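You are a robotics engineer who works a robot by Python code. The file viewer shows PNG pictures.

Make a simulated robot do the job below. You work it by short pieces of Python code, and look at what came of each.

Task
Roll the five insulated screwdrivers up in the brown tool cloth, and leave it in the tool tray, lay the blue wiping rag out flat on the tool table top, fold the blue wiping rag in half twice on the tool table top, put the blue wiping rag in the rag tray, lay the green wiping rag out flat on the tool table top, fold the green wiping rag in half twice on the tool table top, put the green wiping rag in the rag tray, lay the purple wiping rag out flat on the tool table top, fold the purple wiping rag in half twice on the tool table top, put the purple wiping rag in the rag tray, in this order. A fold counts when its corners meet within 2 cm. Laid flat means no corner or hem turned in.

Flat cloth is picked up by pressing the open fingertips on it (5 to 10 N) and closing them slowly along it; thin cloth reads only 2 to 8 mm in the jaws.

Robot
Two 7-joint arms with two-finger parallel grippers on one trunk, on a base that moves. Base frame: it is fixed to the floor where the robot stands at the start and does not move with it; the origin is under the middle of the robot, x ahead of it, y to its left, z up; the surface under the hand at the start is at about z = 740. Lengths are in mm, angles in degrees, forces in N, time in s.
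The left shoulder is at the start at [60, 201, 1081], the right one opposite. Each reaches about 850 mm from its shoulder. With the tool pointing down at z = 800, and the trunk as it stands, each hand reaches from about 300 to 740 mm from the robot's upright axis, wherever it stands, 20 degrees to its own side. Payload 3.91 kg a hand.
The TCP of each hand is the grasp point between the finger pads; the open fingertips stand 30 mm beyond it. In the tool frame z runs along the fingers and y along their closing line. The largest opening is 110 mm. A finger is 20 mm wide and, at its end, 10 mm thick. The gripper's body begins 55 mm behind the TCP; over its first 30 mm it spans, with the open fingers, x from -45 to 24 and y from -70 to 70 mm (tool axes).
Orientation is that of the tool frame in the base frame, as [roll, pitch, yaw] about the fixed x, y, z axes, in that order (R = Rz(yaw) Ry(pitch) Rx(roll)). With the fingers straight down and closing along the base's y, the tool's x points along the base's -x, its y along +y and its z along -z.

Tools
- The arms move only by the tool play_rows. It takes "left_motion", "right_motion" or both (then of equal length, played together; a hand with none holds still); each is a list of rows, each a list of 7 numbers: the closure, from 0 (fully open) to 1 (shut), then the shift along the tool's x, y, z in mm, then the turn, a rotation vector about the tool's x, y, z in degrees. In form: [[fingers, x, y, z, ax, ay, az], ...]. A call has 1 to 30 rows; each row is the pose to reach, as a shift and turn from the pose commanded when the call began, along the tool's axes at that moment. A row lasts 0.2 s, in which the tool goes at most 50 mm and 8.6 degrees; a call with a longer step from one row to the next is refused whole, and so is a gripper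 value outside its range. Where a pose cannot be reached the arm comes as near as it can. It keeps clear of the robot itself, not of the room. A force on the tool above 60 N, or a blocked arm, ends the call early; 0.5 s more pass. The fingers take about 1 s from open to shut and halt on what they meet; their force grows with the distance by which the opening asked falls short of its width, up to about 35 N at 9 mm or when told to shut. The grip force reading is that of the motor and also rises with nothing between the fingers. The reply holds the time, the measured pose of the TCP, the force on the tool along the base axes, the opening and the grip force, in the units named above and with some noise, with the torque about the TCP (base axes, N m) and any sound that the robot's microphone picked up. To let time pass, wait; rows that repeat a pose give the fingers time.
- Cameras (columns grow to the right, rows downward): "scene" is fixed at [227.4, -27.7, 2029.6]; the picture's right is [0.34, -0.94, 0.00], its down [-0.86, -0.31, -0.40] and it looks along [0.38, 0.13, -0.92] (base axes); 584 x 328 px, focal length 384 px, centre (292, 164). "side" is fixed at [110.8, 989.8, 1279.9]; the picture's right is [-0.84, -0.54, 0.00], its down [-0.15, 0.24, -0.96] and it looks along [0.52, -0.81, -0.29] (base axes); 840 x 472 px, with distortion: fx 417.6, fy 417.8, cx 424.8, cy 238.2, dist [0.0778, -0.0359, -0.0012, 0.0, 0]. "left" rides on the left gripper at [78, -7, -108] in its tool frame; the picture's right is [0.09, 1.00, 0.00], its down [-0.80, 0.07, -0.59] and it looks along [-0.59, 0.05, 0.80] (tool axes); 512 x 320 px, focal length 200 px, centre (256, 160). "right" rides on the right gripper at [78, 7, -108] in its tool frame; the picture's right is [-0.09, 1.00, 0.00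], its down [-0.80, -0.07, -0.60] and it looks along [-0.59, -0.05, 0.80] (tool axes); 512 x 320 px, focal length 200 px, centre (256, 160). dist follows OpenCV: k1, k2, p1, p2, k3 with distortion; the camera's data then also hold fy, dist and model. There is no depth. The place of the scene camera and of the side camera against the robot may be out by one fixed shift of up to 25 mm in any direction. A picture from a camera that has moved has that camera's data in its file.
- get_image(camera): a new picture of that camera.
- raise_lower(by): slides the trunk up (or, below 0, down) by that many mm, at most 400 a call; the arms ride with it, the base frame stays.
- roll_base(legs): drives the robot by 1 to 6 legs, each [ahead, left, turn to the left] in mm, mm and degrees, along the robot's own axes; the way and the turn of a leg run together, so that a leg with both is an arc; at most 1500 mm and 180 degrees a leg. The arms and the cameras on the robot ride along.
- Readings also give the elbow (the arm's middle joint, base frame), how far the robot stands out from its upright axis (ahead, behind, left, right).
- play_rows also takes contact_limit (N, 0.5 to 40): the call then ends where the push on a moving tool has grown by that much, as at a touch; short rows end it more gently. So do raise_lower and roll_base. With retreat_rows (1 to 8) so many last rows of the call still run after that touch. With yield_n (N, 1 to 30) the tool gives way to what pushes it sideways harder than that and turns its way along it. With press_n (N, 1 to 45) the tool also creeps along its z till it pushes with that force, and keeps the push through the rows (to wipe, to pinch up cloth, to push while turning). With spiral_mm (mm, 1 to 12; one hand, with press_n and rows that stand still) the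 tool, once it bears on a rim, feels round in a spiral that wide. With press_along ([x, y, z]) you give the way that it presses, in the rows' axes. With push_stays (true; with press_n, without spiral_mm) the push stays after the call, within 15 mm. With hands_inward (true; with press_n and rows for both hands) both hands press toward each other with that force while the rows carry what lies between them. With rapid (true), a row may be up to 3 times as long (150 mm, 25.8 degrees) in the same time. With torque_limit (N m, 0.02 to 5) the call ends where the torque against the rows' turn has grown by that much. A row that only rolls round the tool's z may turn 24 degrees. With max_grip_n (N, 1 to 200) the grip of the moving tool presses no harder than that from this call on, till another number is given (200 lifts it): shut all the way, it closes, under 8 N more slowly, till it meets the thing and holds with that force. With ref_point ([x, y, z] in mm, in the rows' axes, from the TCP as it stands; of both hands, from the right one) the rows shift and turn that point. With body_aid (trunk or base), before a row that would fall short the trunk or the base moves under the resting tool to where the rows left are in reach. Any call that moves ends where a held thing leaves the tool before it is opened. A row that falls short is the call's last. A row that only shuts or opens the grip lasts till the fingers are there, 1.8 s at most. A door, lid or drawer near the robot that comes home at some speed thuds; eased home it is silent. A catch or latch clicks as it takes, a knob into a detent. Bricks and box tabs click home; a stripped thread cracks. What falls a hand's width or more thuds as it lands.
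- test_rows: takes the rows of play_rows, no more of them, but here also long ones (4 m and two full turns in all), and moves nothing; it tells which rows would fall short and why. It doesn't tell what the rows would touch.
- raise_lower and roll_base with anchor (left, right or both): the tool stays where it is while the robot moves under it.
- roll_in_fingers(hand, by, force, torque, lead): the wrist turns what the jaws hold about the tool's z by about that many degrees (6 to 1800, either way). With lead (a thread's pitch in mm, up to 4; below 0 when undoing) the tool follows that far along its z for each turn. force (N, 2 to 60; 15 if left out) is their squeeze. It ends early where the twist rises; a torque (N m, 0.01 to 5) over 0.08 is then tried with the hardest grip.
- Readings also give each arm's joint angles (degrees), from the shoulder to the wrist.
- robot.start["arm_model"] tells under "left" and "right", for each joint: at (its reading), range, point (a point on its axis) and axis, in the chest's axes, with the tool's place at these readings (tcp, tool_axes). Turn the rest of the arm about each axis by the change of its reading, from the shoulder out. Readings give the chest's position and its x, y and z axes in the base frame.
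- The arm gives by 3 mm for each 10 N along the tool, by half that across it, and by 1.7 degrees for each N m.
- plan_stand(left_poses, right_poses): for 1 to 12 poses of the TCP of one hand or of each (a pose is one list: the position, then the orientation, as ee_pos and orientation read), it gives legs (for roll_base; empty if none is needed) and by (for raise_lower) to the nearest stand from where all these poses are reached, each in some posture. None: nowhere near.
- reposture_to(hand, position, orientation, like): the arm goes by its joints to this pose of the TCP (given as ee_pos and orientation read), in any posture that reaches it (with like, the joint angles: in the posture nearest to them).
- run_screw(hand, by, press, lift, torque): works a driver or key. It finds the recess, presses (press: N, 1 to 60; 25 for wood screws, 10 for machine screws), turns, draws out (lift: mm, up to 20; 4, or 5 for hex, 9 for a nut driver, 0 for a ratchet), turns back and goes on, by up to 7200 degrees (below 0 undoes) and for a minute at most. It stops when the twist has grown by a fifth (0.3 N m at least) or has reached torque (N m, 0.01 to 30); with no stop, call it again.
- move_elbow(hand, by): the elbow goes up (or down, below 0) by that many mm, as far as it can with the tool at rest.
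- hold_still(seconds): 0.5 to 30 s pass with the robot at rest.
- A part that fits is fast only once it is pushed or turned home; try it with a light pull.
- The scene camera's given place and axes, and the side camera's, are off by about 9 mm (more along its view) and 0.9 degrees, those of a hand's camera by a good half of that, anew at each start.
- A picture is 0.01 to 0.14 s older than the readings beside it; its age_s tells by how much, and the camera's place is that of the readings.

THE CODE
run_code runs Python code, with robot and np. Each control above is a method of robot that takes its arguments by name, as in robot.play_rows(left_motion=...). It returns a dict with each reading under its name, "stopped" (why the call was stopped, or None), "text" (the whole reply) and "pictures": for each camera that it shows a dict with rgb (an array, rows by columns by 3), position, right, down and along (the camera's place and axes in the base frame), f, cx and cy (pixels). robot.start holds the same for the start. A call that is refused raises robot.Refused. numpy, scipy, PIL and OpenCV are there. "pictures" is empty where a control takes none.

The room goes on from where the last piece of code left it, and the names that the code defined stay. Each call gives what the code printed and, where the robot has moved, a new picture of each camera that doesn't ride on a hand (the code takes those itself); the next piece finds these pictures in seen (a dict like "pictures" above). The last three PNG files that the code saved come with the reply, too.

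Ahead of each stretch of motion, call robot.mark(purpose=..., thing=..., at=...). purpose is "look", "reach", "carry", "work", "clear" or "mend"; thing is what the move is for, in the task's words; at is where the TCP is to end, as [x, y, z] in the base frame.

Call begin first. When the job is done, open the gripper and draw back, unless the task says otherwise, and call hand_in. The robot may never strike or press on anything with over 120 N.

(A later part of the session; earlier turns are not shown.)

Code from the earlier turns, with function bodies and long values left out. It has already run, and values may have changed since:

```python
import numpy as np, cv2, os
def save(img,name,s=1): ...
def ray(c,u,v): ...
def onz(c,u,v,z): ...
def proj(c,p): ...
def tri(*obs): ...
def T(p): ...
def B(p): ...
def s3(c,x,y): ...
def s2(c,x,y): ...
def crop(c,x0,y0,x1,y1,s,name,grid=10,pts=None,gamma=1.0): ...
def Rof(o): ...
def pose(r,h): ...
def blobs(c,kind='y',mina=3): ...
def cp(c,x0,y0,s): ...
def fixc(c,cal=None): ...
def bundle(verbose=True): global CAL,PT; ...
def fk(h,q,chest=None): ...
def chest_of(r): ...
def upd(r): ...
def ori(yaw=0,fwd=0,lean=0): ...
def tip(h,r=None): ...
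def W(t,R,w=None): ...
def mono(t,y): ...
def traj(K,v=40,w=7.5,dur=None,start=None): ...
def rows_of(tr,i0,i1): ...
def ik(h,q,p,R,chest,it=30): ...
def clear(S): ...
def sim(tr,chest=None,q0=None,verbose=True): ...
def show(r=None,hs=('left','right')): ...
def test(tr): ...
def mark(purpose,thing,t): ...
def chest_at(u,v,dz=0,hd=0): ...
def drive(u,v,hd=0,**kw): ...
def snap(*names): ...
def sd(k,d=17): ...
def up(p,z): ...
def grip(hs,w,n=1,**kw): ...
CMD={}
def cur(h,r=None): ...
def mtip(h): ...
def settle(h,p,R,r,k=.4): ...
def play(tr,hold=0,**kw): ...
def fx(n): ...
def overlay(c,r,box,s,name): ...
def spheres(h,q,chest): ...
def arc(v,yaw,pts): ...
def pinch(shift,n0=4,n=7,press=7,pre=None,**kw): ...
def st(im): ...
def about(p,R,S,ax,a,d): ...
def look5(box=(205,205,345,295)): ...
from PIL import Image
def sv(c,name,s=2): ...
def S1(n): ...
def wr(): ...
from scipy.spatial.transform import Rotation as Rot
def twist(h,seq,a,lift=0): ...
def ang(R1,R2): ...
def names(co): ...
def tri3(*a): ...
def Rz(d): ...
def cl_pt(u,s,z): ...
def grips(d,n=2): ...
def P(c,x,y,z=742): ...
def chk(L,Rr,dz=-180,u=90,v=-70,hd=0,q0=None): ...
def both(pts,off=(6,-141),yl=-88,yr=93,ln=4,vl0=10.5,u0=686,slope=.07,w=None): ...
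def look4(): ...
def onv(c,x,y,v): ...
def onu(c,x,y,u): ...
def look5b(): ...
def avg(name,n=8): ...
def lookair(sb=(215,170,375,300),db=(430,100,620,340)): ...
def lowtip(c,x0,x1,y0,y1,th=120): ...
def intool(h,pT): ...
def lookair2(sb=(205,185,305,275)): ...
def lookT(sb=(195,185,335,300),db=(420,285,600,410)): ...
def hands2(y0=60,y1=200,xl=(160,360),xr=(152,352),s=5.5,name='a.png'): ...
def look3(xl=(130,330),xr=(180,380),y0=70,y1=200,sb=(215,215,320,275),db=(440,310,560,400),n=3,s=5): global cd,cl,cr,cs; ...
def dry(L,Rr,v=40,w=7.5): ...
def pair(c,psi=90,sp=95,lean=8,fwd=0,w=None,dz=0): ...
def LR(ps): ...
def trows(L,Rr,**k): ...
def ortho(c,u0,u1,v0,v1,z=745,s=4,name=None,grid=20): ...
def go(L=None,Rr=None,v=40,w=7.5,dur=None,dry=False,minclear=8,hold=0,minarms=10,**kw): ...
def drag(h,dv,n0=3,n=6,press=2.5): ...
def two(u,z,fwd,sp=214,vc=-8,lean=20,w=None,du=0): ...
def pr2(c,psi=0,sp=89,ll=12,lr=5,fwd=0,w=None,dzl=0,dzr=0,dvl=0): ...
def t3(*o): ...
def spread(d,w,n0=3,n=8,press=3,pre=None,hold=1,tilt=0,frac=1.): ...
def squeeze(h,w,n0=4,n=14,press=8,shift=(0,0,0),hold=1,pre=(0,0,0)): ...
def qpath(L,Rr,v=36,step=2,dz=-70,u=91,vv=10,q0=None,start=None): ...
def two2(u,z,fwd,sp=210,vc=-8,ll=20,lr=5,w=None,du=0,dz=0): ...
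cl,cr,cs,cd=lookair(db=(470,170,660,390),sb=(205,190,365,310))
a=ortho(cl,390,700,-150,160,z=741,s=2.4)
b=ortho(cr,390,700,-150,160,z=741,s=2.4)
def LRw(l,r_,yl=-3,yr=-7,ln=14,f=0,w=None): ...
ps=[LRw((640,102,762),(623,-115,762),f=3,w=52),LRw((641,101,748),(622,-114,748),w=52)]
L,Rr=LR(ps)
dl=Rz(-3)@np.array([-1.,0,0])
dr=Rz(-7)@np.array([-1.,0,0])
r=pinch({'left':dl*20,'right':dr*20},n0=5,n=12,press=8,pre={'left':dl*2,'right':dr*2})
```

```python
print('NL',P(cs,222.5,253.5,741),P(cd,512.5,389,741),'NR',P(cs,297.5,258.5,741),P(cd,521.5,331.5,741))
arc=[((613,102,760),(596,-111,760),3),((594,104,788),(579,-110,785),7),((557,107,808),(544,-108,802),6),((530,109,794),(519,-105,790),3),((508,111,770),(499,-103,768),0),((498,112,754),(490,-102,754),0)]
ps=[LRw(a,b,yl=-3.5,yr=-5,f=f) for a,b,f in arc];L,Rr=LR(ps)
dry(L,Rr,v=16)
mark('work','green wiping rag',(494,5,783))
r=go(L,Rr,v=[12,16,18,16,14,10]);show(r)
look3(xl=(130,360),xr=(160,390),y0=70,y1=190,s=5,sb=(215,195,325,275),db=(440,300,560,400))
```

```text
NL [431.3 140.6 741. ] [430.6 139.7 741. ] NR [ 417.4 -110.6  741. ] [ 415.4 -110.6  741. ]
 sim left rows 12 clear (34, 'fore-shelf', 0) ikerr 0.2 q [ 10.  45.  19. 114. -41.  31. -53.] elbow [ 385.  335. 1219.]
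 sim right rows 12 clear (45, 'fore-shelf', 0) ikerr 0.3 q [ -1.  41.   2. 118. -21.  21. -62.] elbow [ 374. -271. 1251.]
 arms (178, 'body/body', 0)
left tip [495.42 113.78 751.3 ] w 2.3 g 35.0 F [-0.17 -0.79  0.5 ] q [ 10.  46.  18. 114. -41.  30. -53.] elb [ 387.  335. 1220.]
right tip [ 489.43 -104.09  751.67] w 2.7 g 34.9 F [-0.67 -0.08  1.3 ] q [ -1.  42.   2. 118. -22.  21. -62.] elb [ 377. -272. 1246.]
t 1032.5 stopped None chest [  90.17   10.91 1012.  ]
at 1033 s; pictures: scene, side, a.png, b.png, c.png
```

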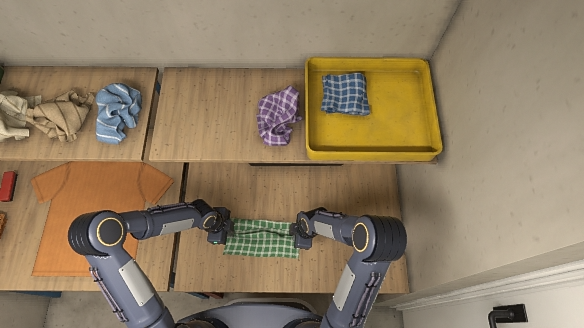

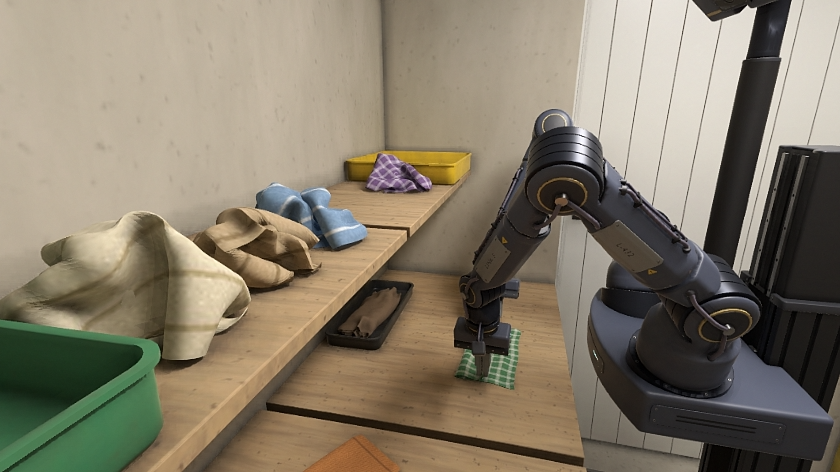

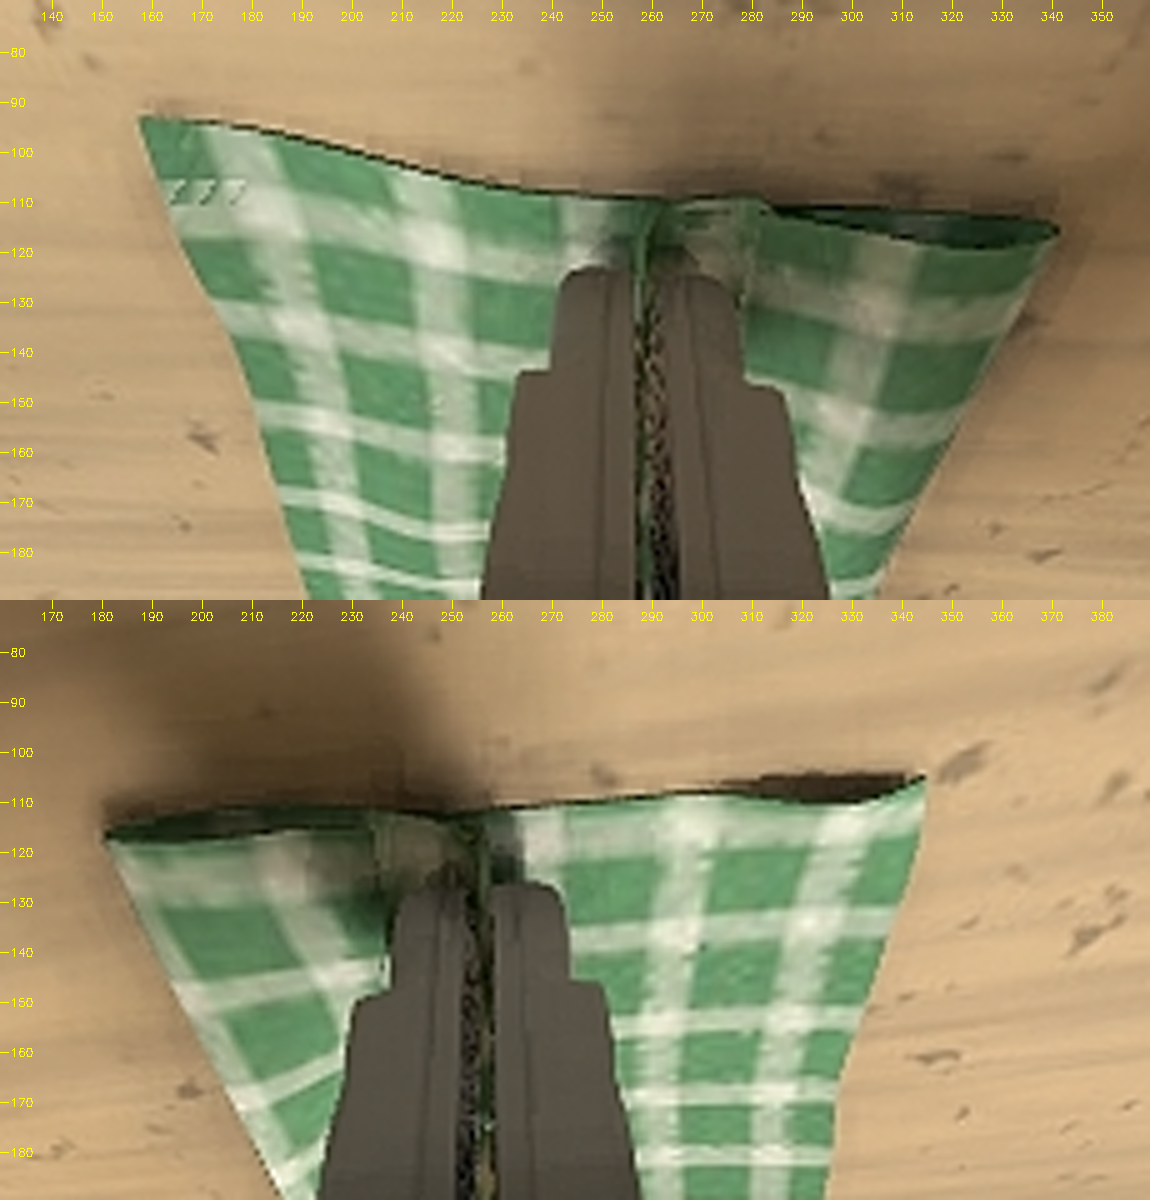

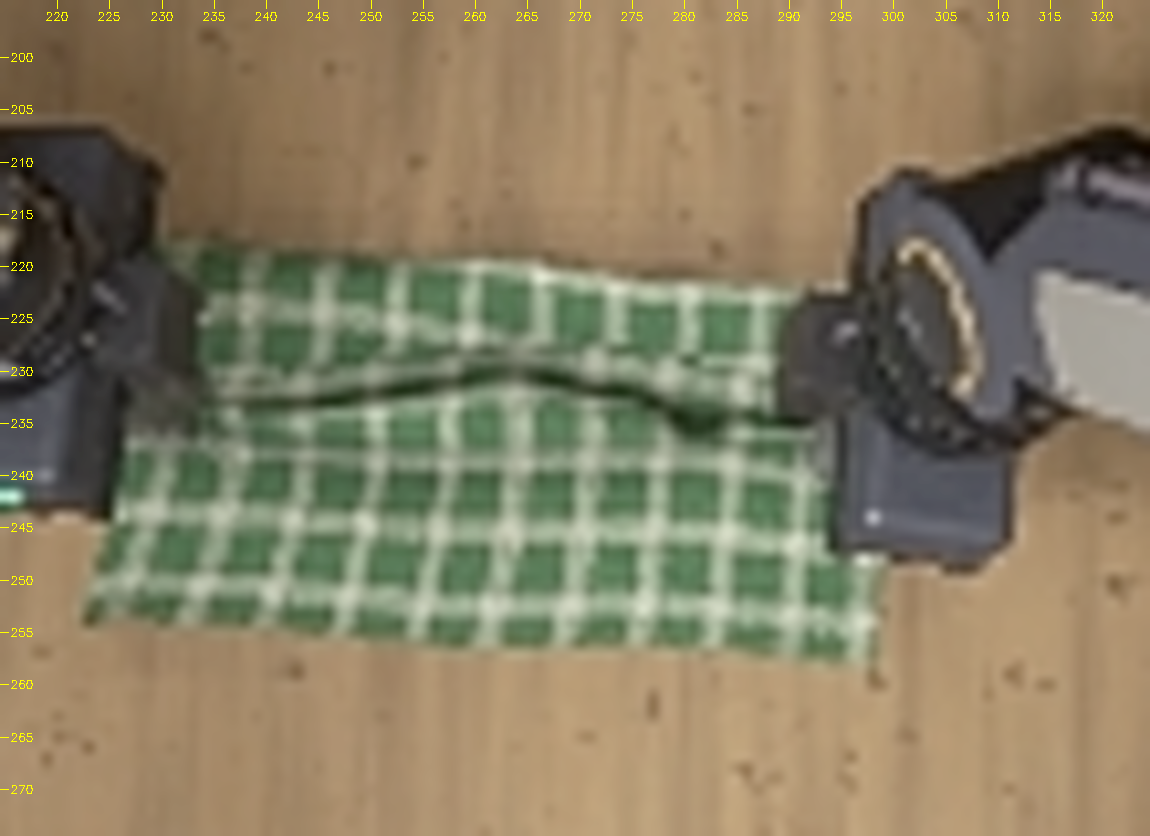

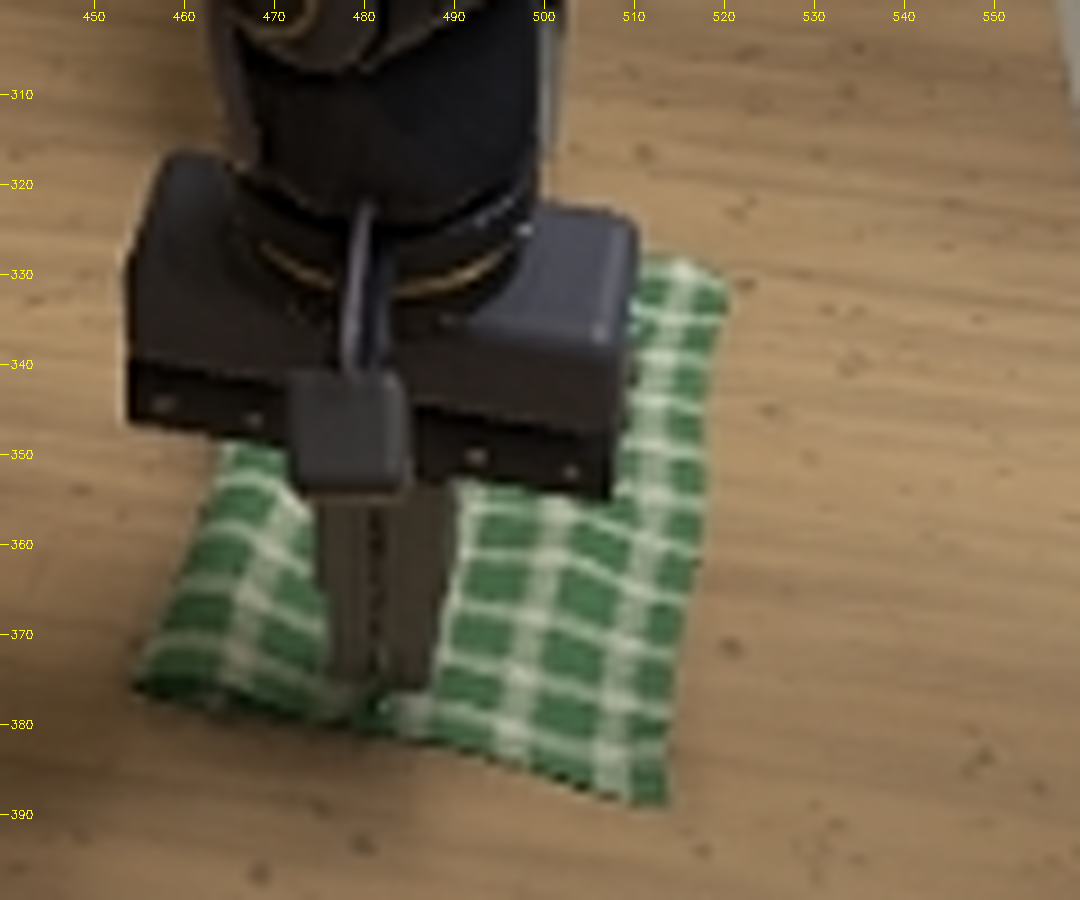

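```python
a=P(cl,157.5,93,741);b=P(cl,342,116,744);print(a,b,np.linalg.norm(a-b))
a=P(cr,345,104,742);b=P(cr,180,117,744);print(a,b,np.linalg.norm(a-b))
print([P(cl,x,y,742)[0] for x,y in[(178,98),(214,106),(248,111)]],P(cl,305,120,748))
print([P(cr,x,y,743)[0] for x,y in[(329,111),(298,110),(268,112)]],P(cr,214,117,748),P(cr,185,120,745))
```

```text
[429.4 139.  741. ] [555.6 127.7 744. ] 126.74040397600132
[ 420.9 -118.4  742. ] [ 538.6 -130.4  744. ] 118.32704678136783
[np.float64(442.6), np.float64(466.1), np.float64(489.7)] [529.5 126.3 748. ]
[np.float64(431.8), np.float64(454.1), np.float64(475.5)] [ 513.2 -128.8  748. ] [ 535.7 -128.   745. ]
at 1033 s; pictures: none, as the robot has not moved
```

```python
r=grips({'left':22,'right':22},n=2)
ps=[LRw((496,112,775),(490,-103,775),yl=-3.5,yr=-5,w=22),LRw((522,90,782),(514,-85,782),yl=-3.5,yr=-4,ln=10,w=0)];L,Rr=LR(ps)
r=go(L,Rr,v=14);show(r)
look3(xl=(130,360),xr=(160,390),y0=60,y1=190,s=5,sb=(215,195,325,275),db=(440,300,560,400))
a=ortho(cl,400,580,-150,160,z=745,s=2.4);b=ortho(cr,400,580,-150,160,z=745,s=2.4)
Image.fromarray(np.vstack([a,b])).save('c.png')
```

```text
left tip [520.85  90.38 779.08] w 0.3 g 27.8 F [-0.58 -0.43 -0.7 ] q [  3.  45.  19. 108. -39.  38. -50.] elb [ 388.  307. 1231.]
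right tip [514.6  -84.15 777.84] w 0.2 g 23.9 F [ 0.19 -0.07  0.2 ] q [ -8.  41.   1. 111. -22.  30. -57.] elb [ 371. -248. 1262.]
t 1035.2 stopped None chest [  90.2    11.01 1012.  ]
at 1035 s; pictures: scene, side, a.png, b.png, c.png
```

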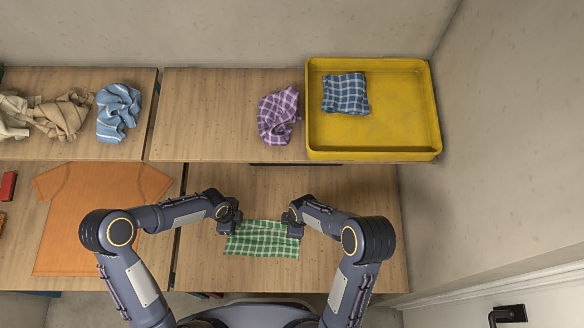

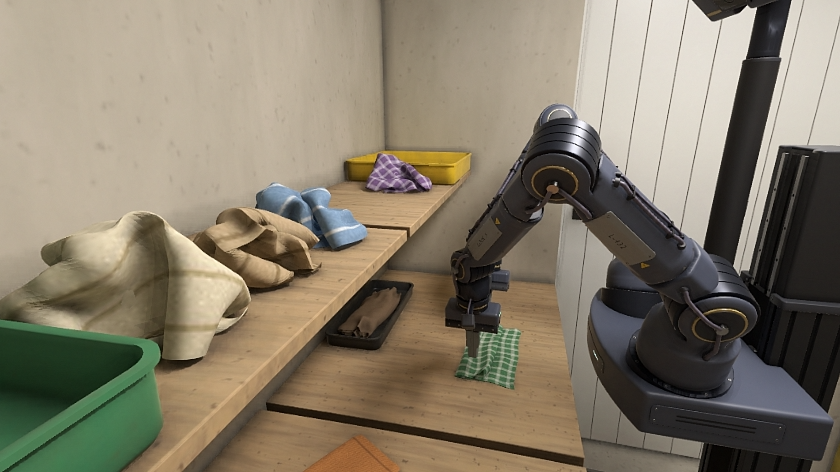

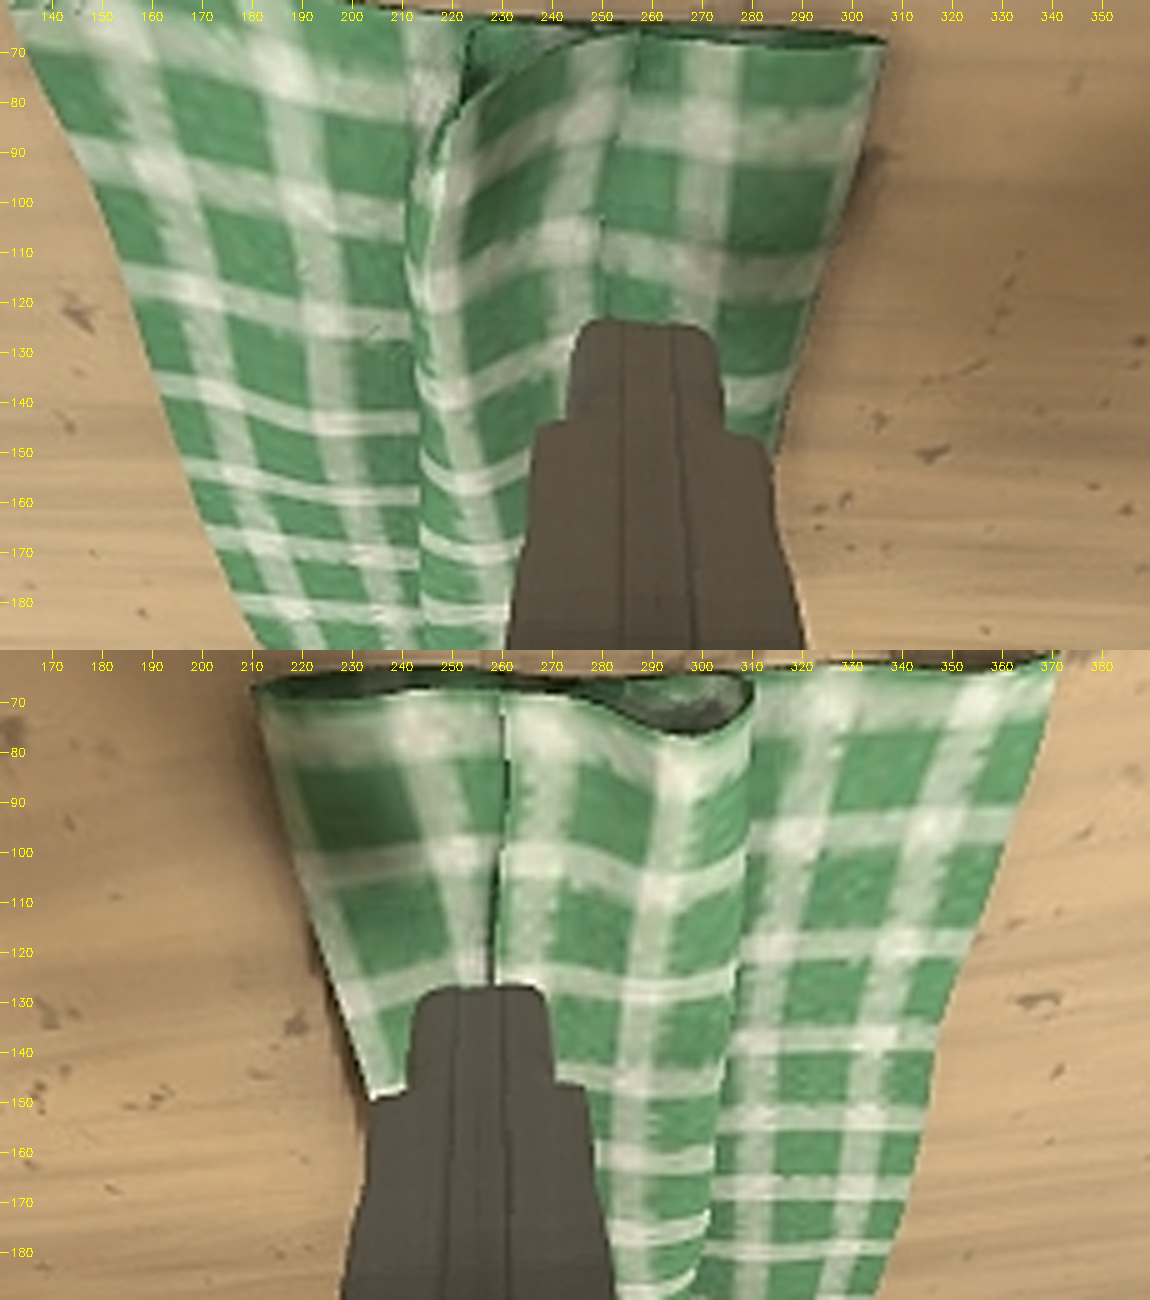

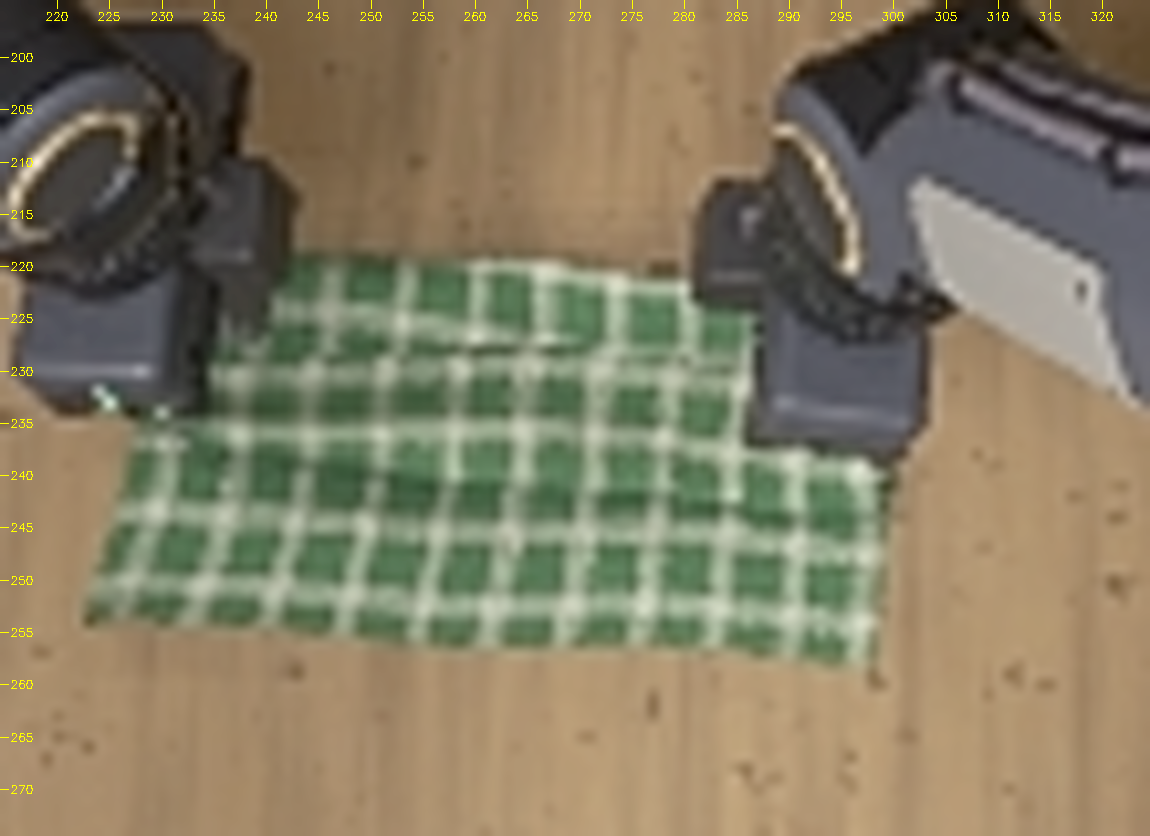

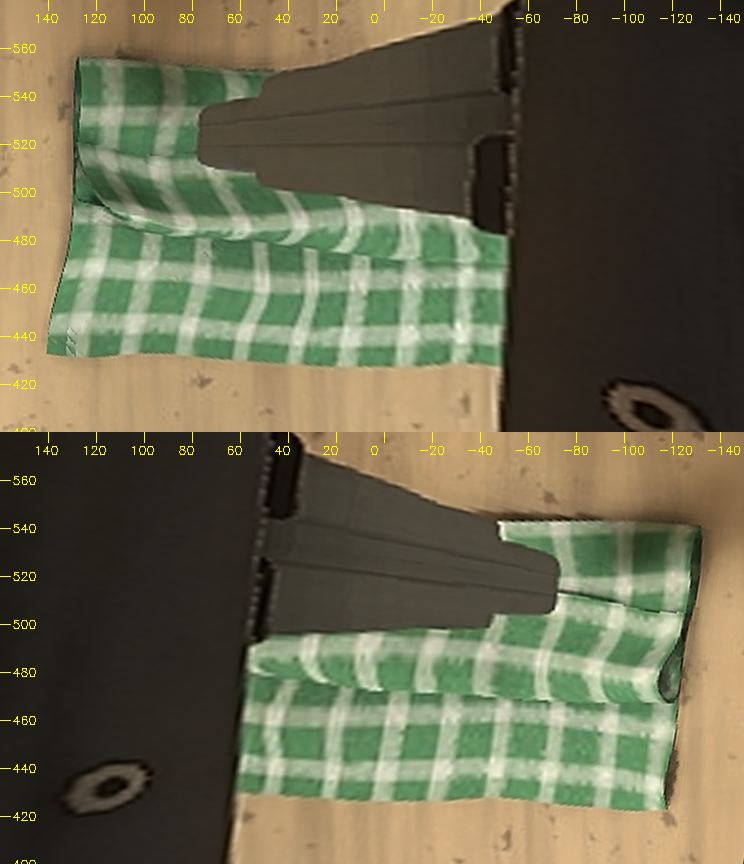

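```python
ps=[LRw((530,92,762),(525,-87,762),yl=-3,yr=-3,ln=10,w=0),LRw((530.5,92,749),(525,-87,749),yl=-3,yr=-3,ln=10,w=0)];L,Rr=LR(ps)
r=go(L,Rr,v=10);show(r)
d_=Rz(-3)@np.array([-1.,0,0])
r=spread({'left':d_,'right':d_},{'left':94,'right':98},n0=4,n=9,press=4,tilt=2.);show(r)
look3(xl=(110,360),xr=(160,410),y0=60,y1=190,s=4.6,sb=(215,195,325,275),db=(440,300,560,400))
```

```text
left tip [530.09  93.48 746.24] w 0.3 g 27.1 F [ 0.46 -0.48  0.  ] q [  3.  50.  16. 106. -42.  34. -48.] elb [ 406.  299. 1212.]
right tip [524.53 -87.34 749.85] w 0.2 g 24.2 F [ 0.09 -0.35 -0.5 ] q [ -7.  46.   1. 109. -24.  28. -58.] elb [ 394. -240. 1240.]
t 1036.5 stopped None chest [  90.3    10.97 1012.  ]
left tip [480.39  96.03 746.78] w 94.0 g 0.1 F [ 0.08 -0.98  0.3 ] q [  2.  47.  15. 114. -43.  31. -45.] elb [ 393.  299. 1224.]
right tip [475.36 -82.67 744.36] w 98.1 g 1.1 F [ 1.45 -0.09  2.7 ] q [-10.  44.  -1. 118. -24.  22. -55.] elb [ 384. -232. 1252.]
t 1039.8 stopped None chest [  90.17   10.91 1012.  ]
at 1040 s; pictures: scene, side, a.png, b.png, c.png
```

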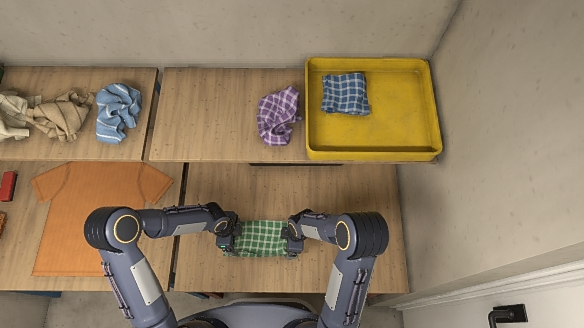

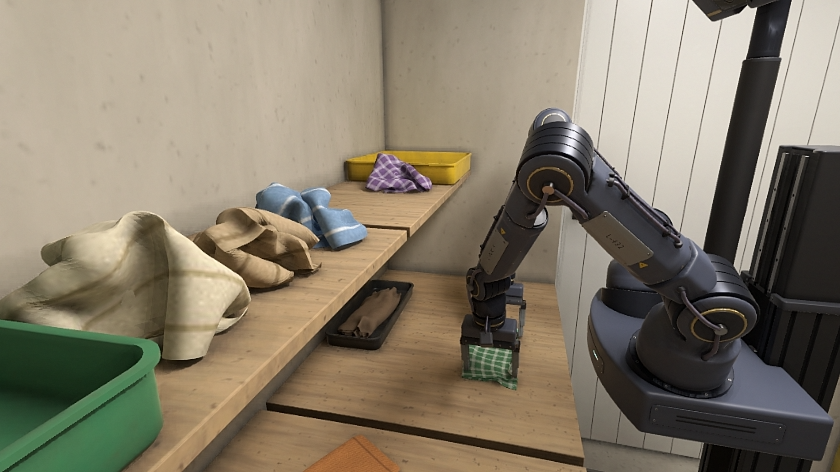

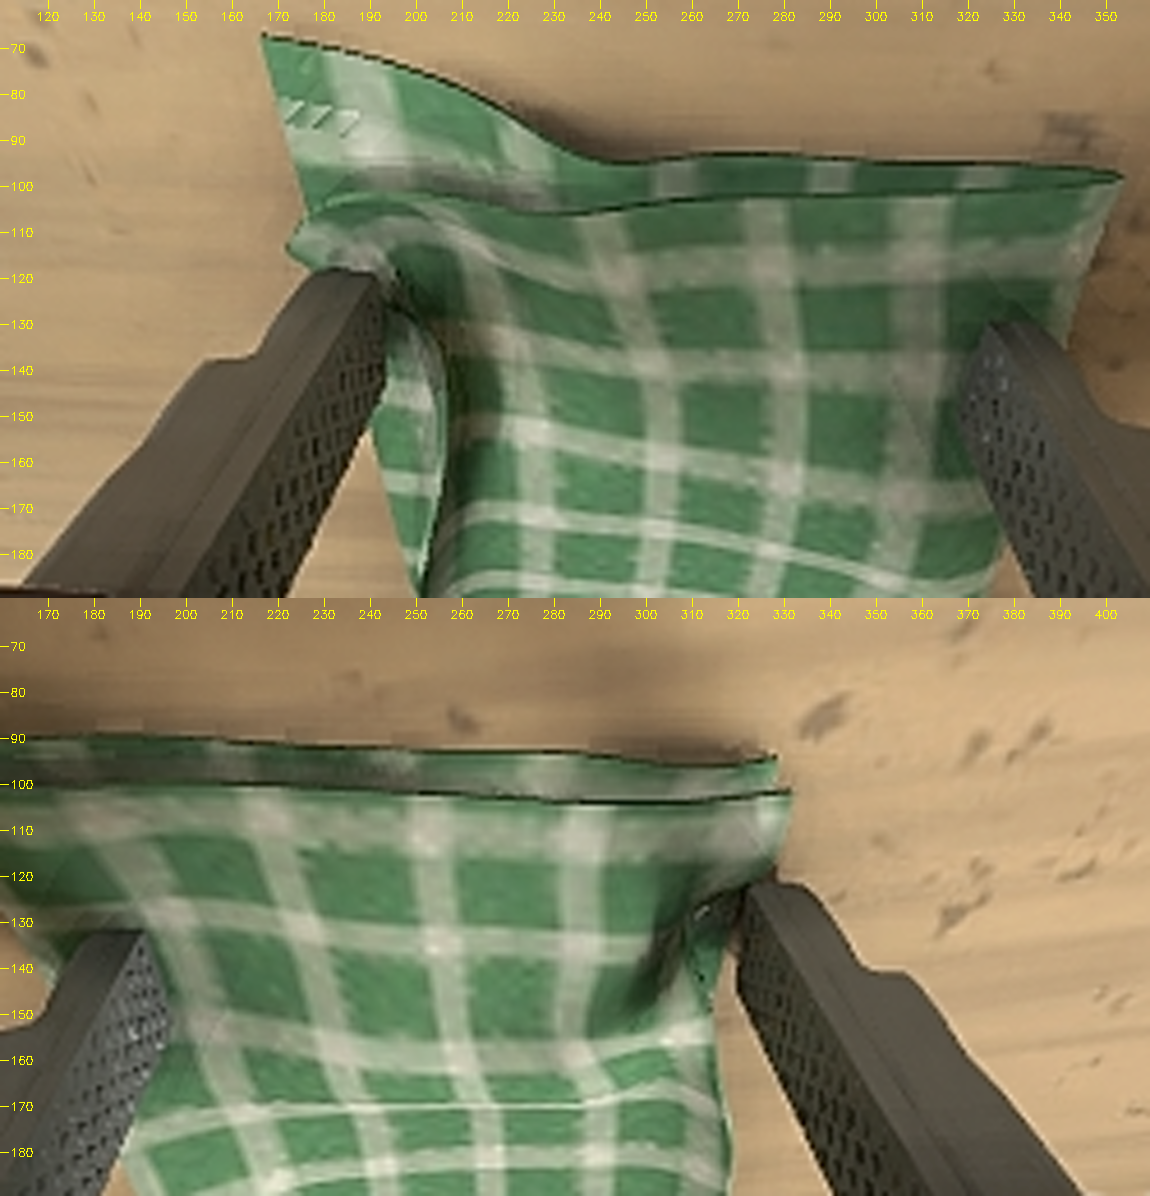

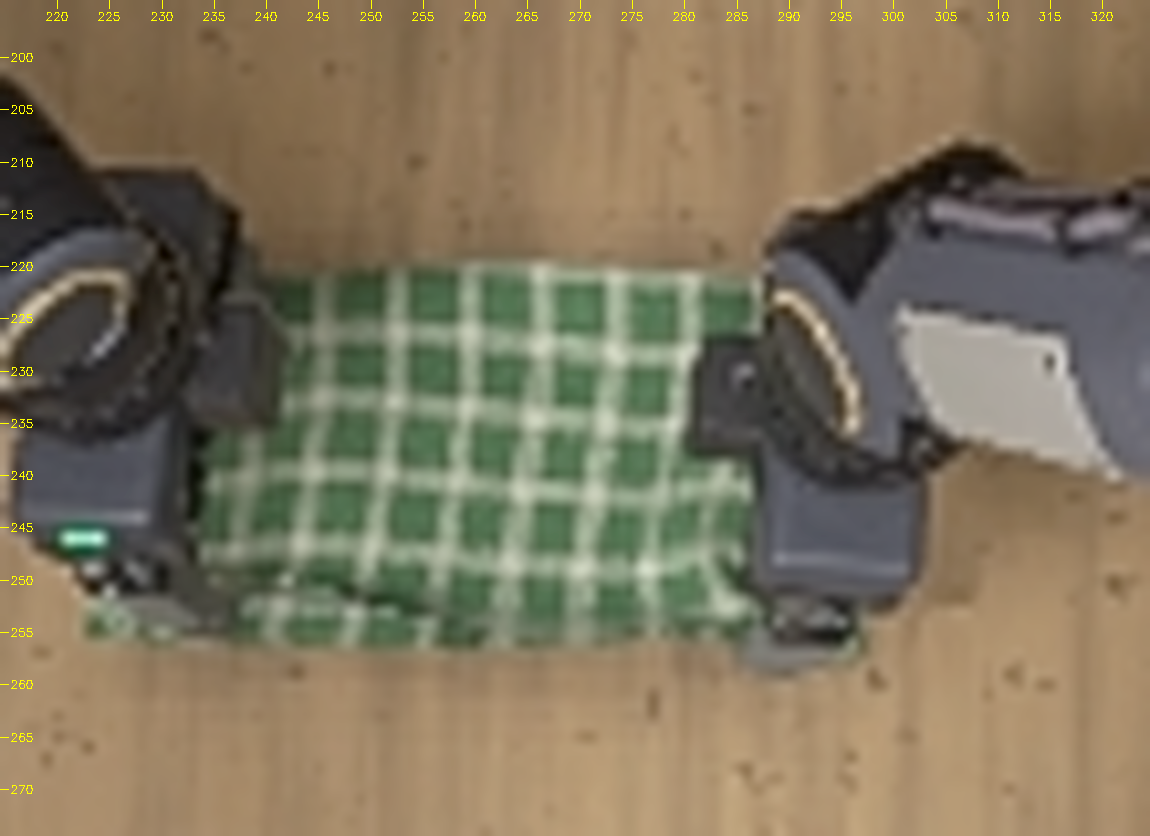

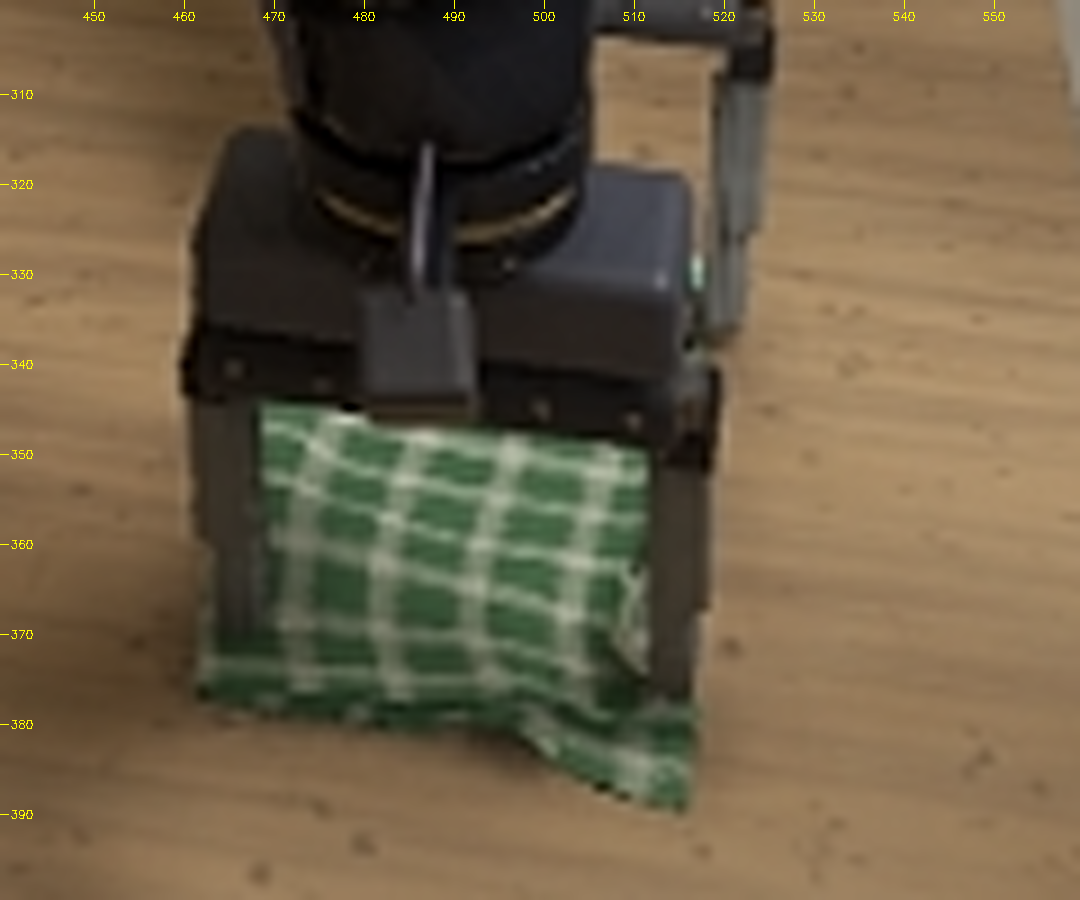

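```python
tl=tip('left');tr_=tip('right')
L=[W(tl+[-3,3,14],CMD['left'][1],94),LRw((478,112,785),(475,-92,785),yl=-3,yr=-3,ln=10,w=60)[0]]
Rr=[W(tr_+[-3,-1,14],CMD['right'][1],98),LRw((478,112,785),(475,-92,785),yl=-3,yr=-3,ln=10,w=60)[1]]
r=go(L,Rr,v=14);show(r)
look3(xl=(130,360),xr=(160,390),y0=60,y1=190,s=5,sb=(215,195,325,275),db=(440,300,560,400))
a=ortho(cl,400,580,-150,160,z=744,s=2.6);b=ortho(cr,400,580,-150,160,z=744,s=2.6)
Image.fromarray(np.vstack([a,b])).save('b.png')
```

```text
left tip [476.37 112.17 787.44] w 59.9 g 0.0 F [0.16 0.15 0.2 ] q [  4.  39.  18. 118. -40.  33. -47.] elb [ 360.  319. 1255.]
right tip [474.81 -93.02 783.96] w 59.8 g 0.0 F [-0.23 -0.66  0.6 ] q [ -9.  37.   1. 120. -23.  27. -56.] elb [ 352. -256. 1276.]
t 1041.5 stopped None chest [  90.08   10.95 1012.  ]
at 1042 s; pictures: scene, side, a.png, c.png, b.png
```

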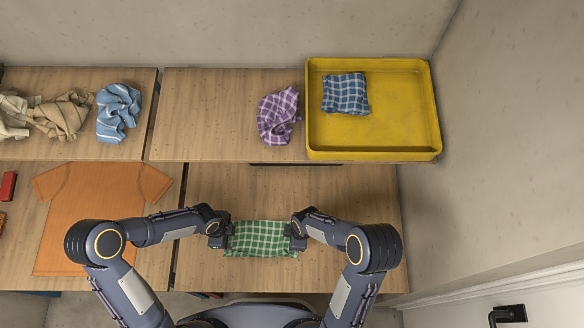

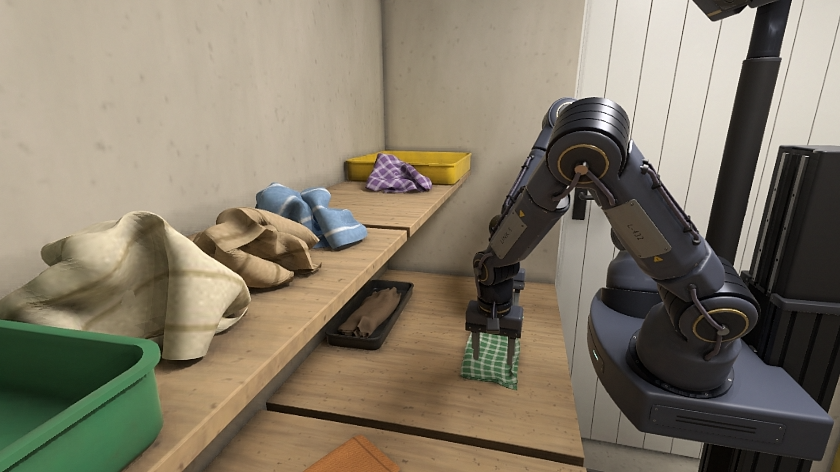

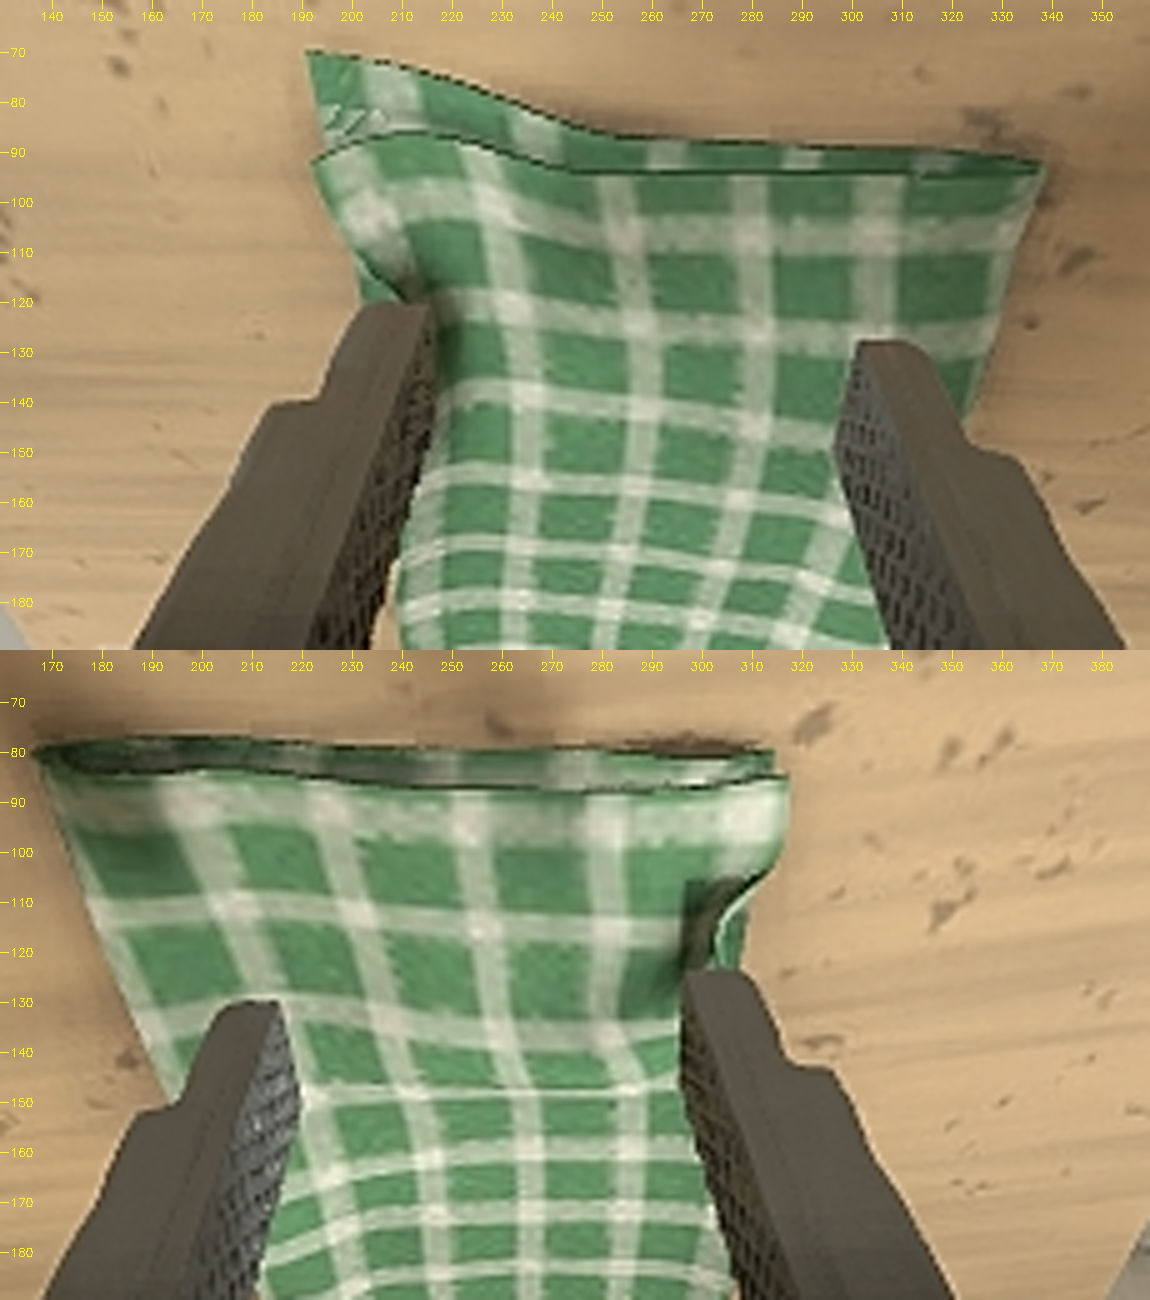

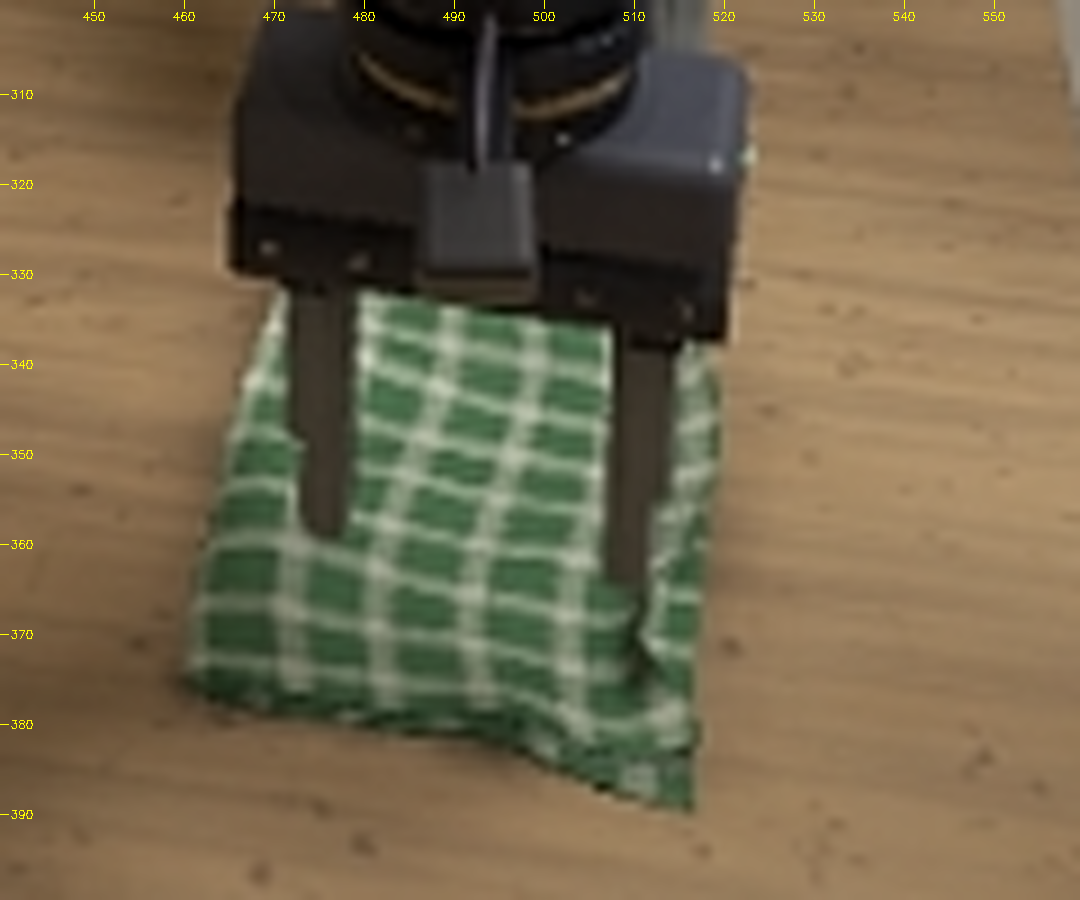

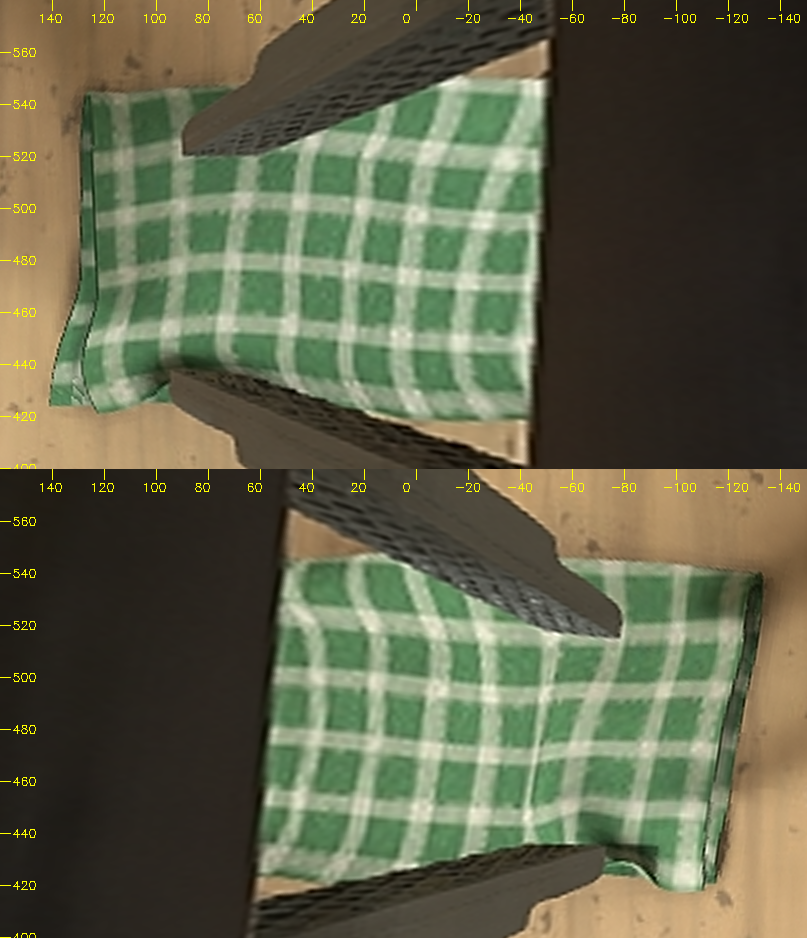

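```python
crop(cd,490,355,530,395,26,'a.png',grid=5);crop(cl,180,60,240,130,15,'b.png',grid=5);crop(cs,218,212,305,262,13,'c.png',grid=5)
A=t3((cl,192,91.5),(cd,517.3,381));Bq=t3((cl,190.5,70),(cd,516.5,389.5));print(A,Bq,np.linalg.norm(A[0]-Bq[0]))
print(P(cr,314.5,80,742),P(cr,317.5,85,746),'crease',P(cl,338.5,92,744),P(cr,166,79.5,744))
```

```text
(array([422.9, 126.6, 751.9]), [1.2, 1.2]) (array([422.8, 139.7, 741.2]), [0.2, 0.2]) 16.91478643081249
[ 420.2 -113.8  742. ] [ 418.4 -111.1  746. ] crease [544.1 127.6 744. ] [ 539.9 -133.   744. ]
at 1042 s; pictures: a.png, b.png, c.png
```

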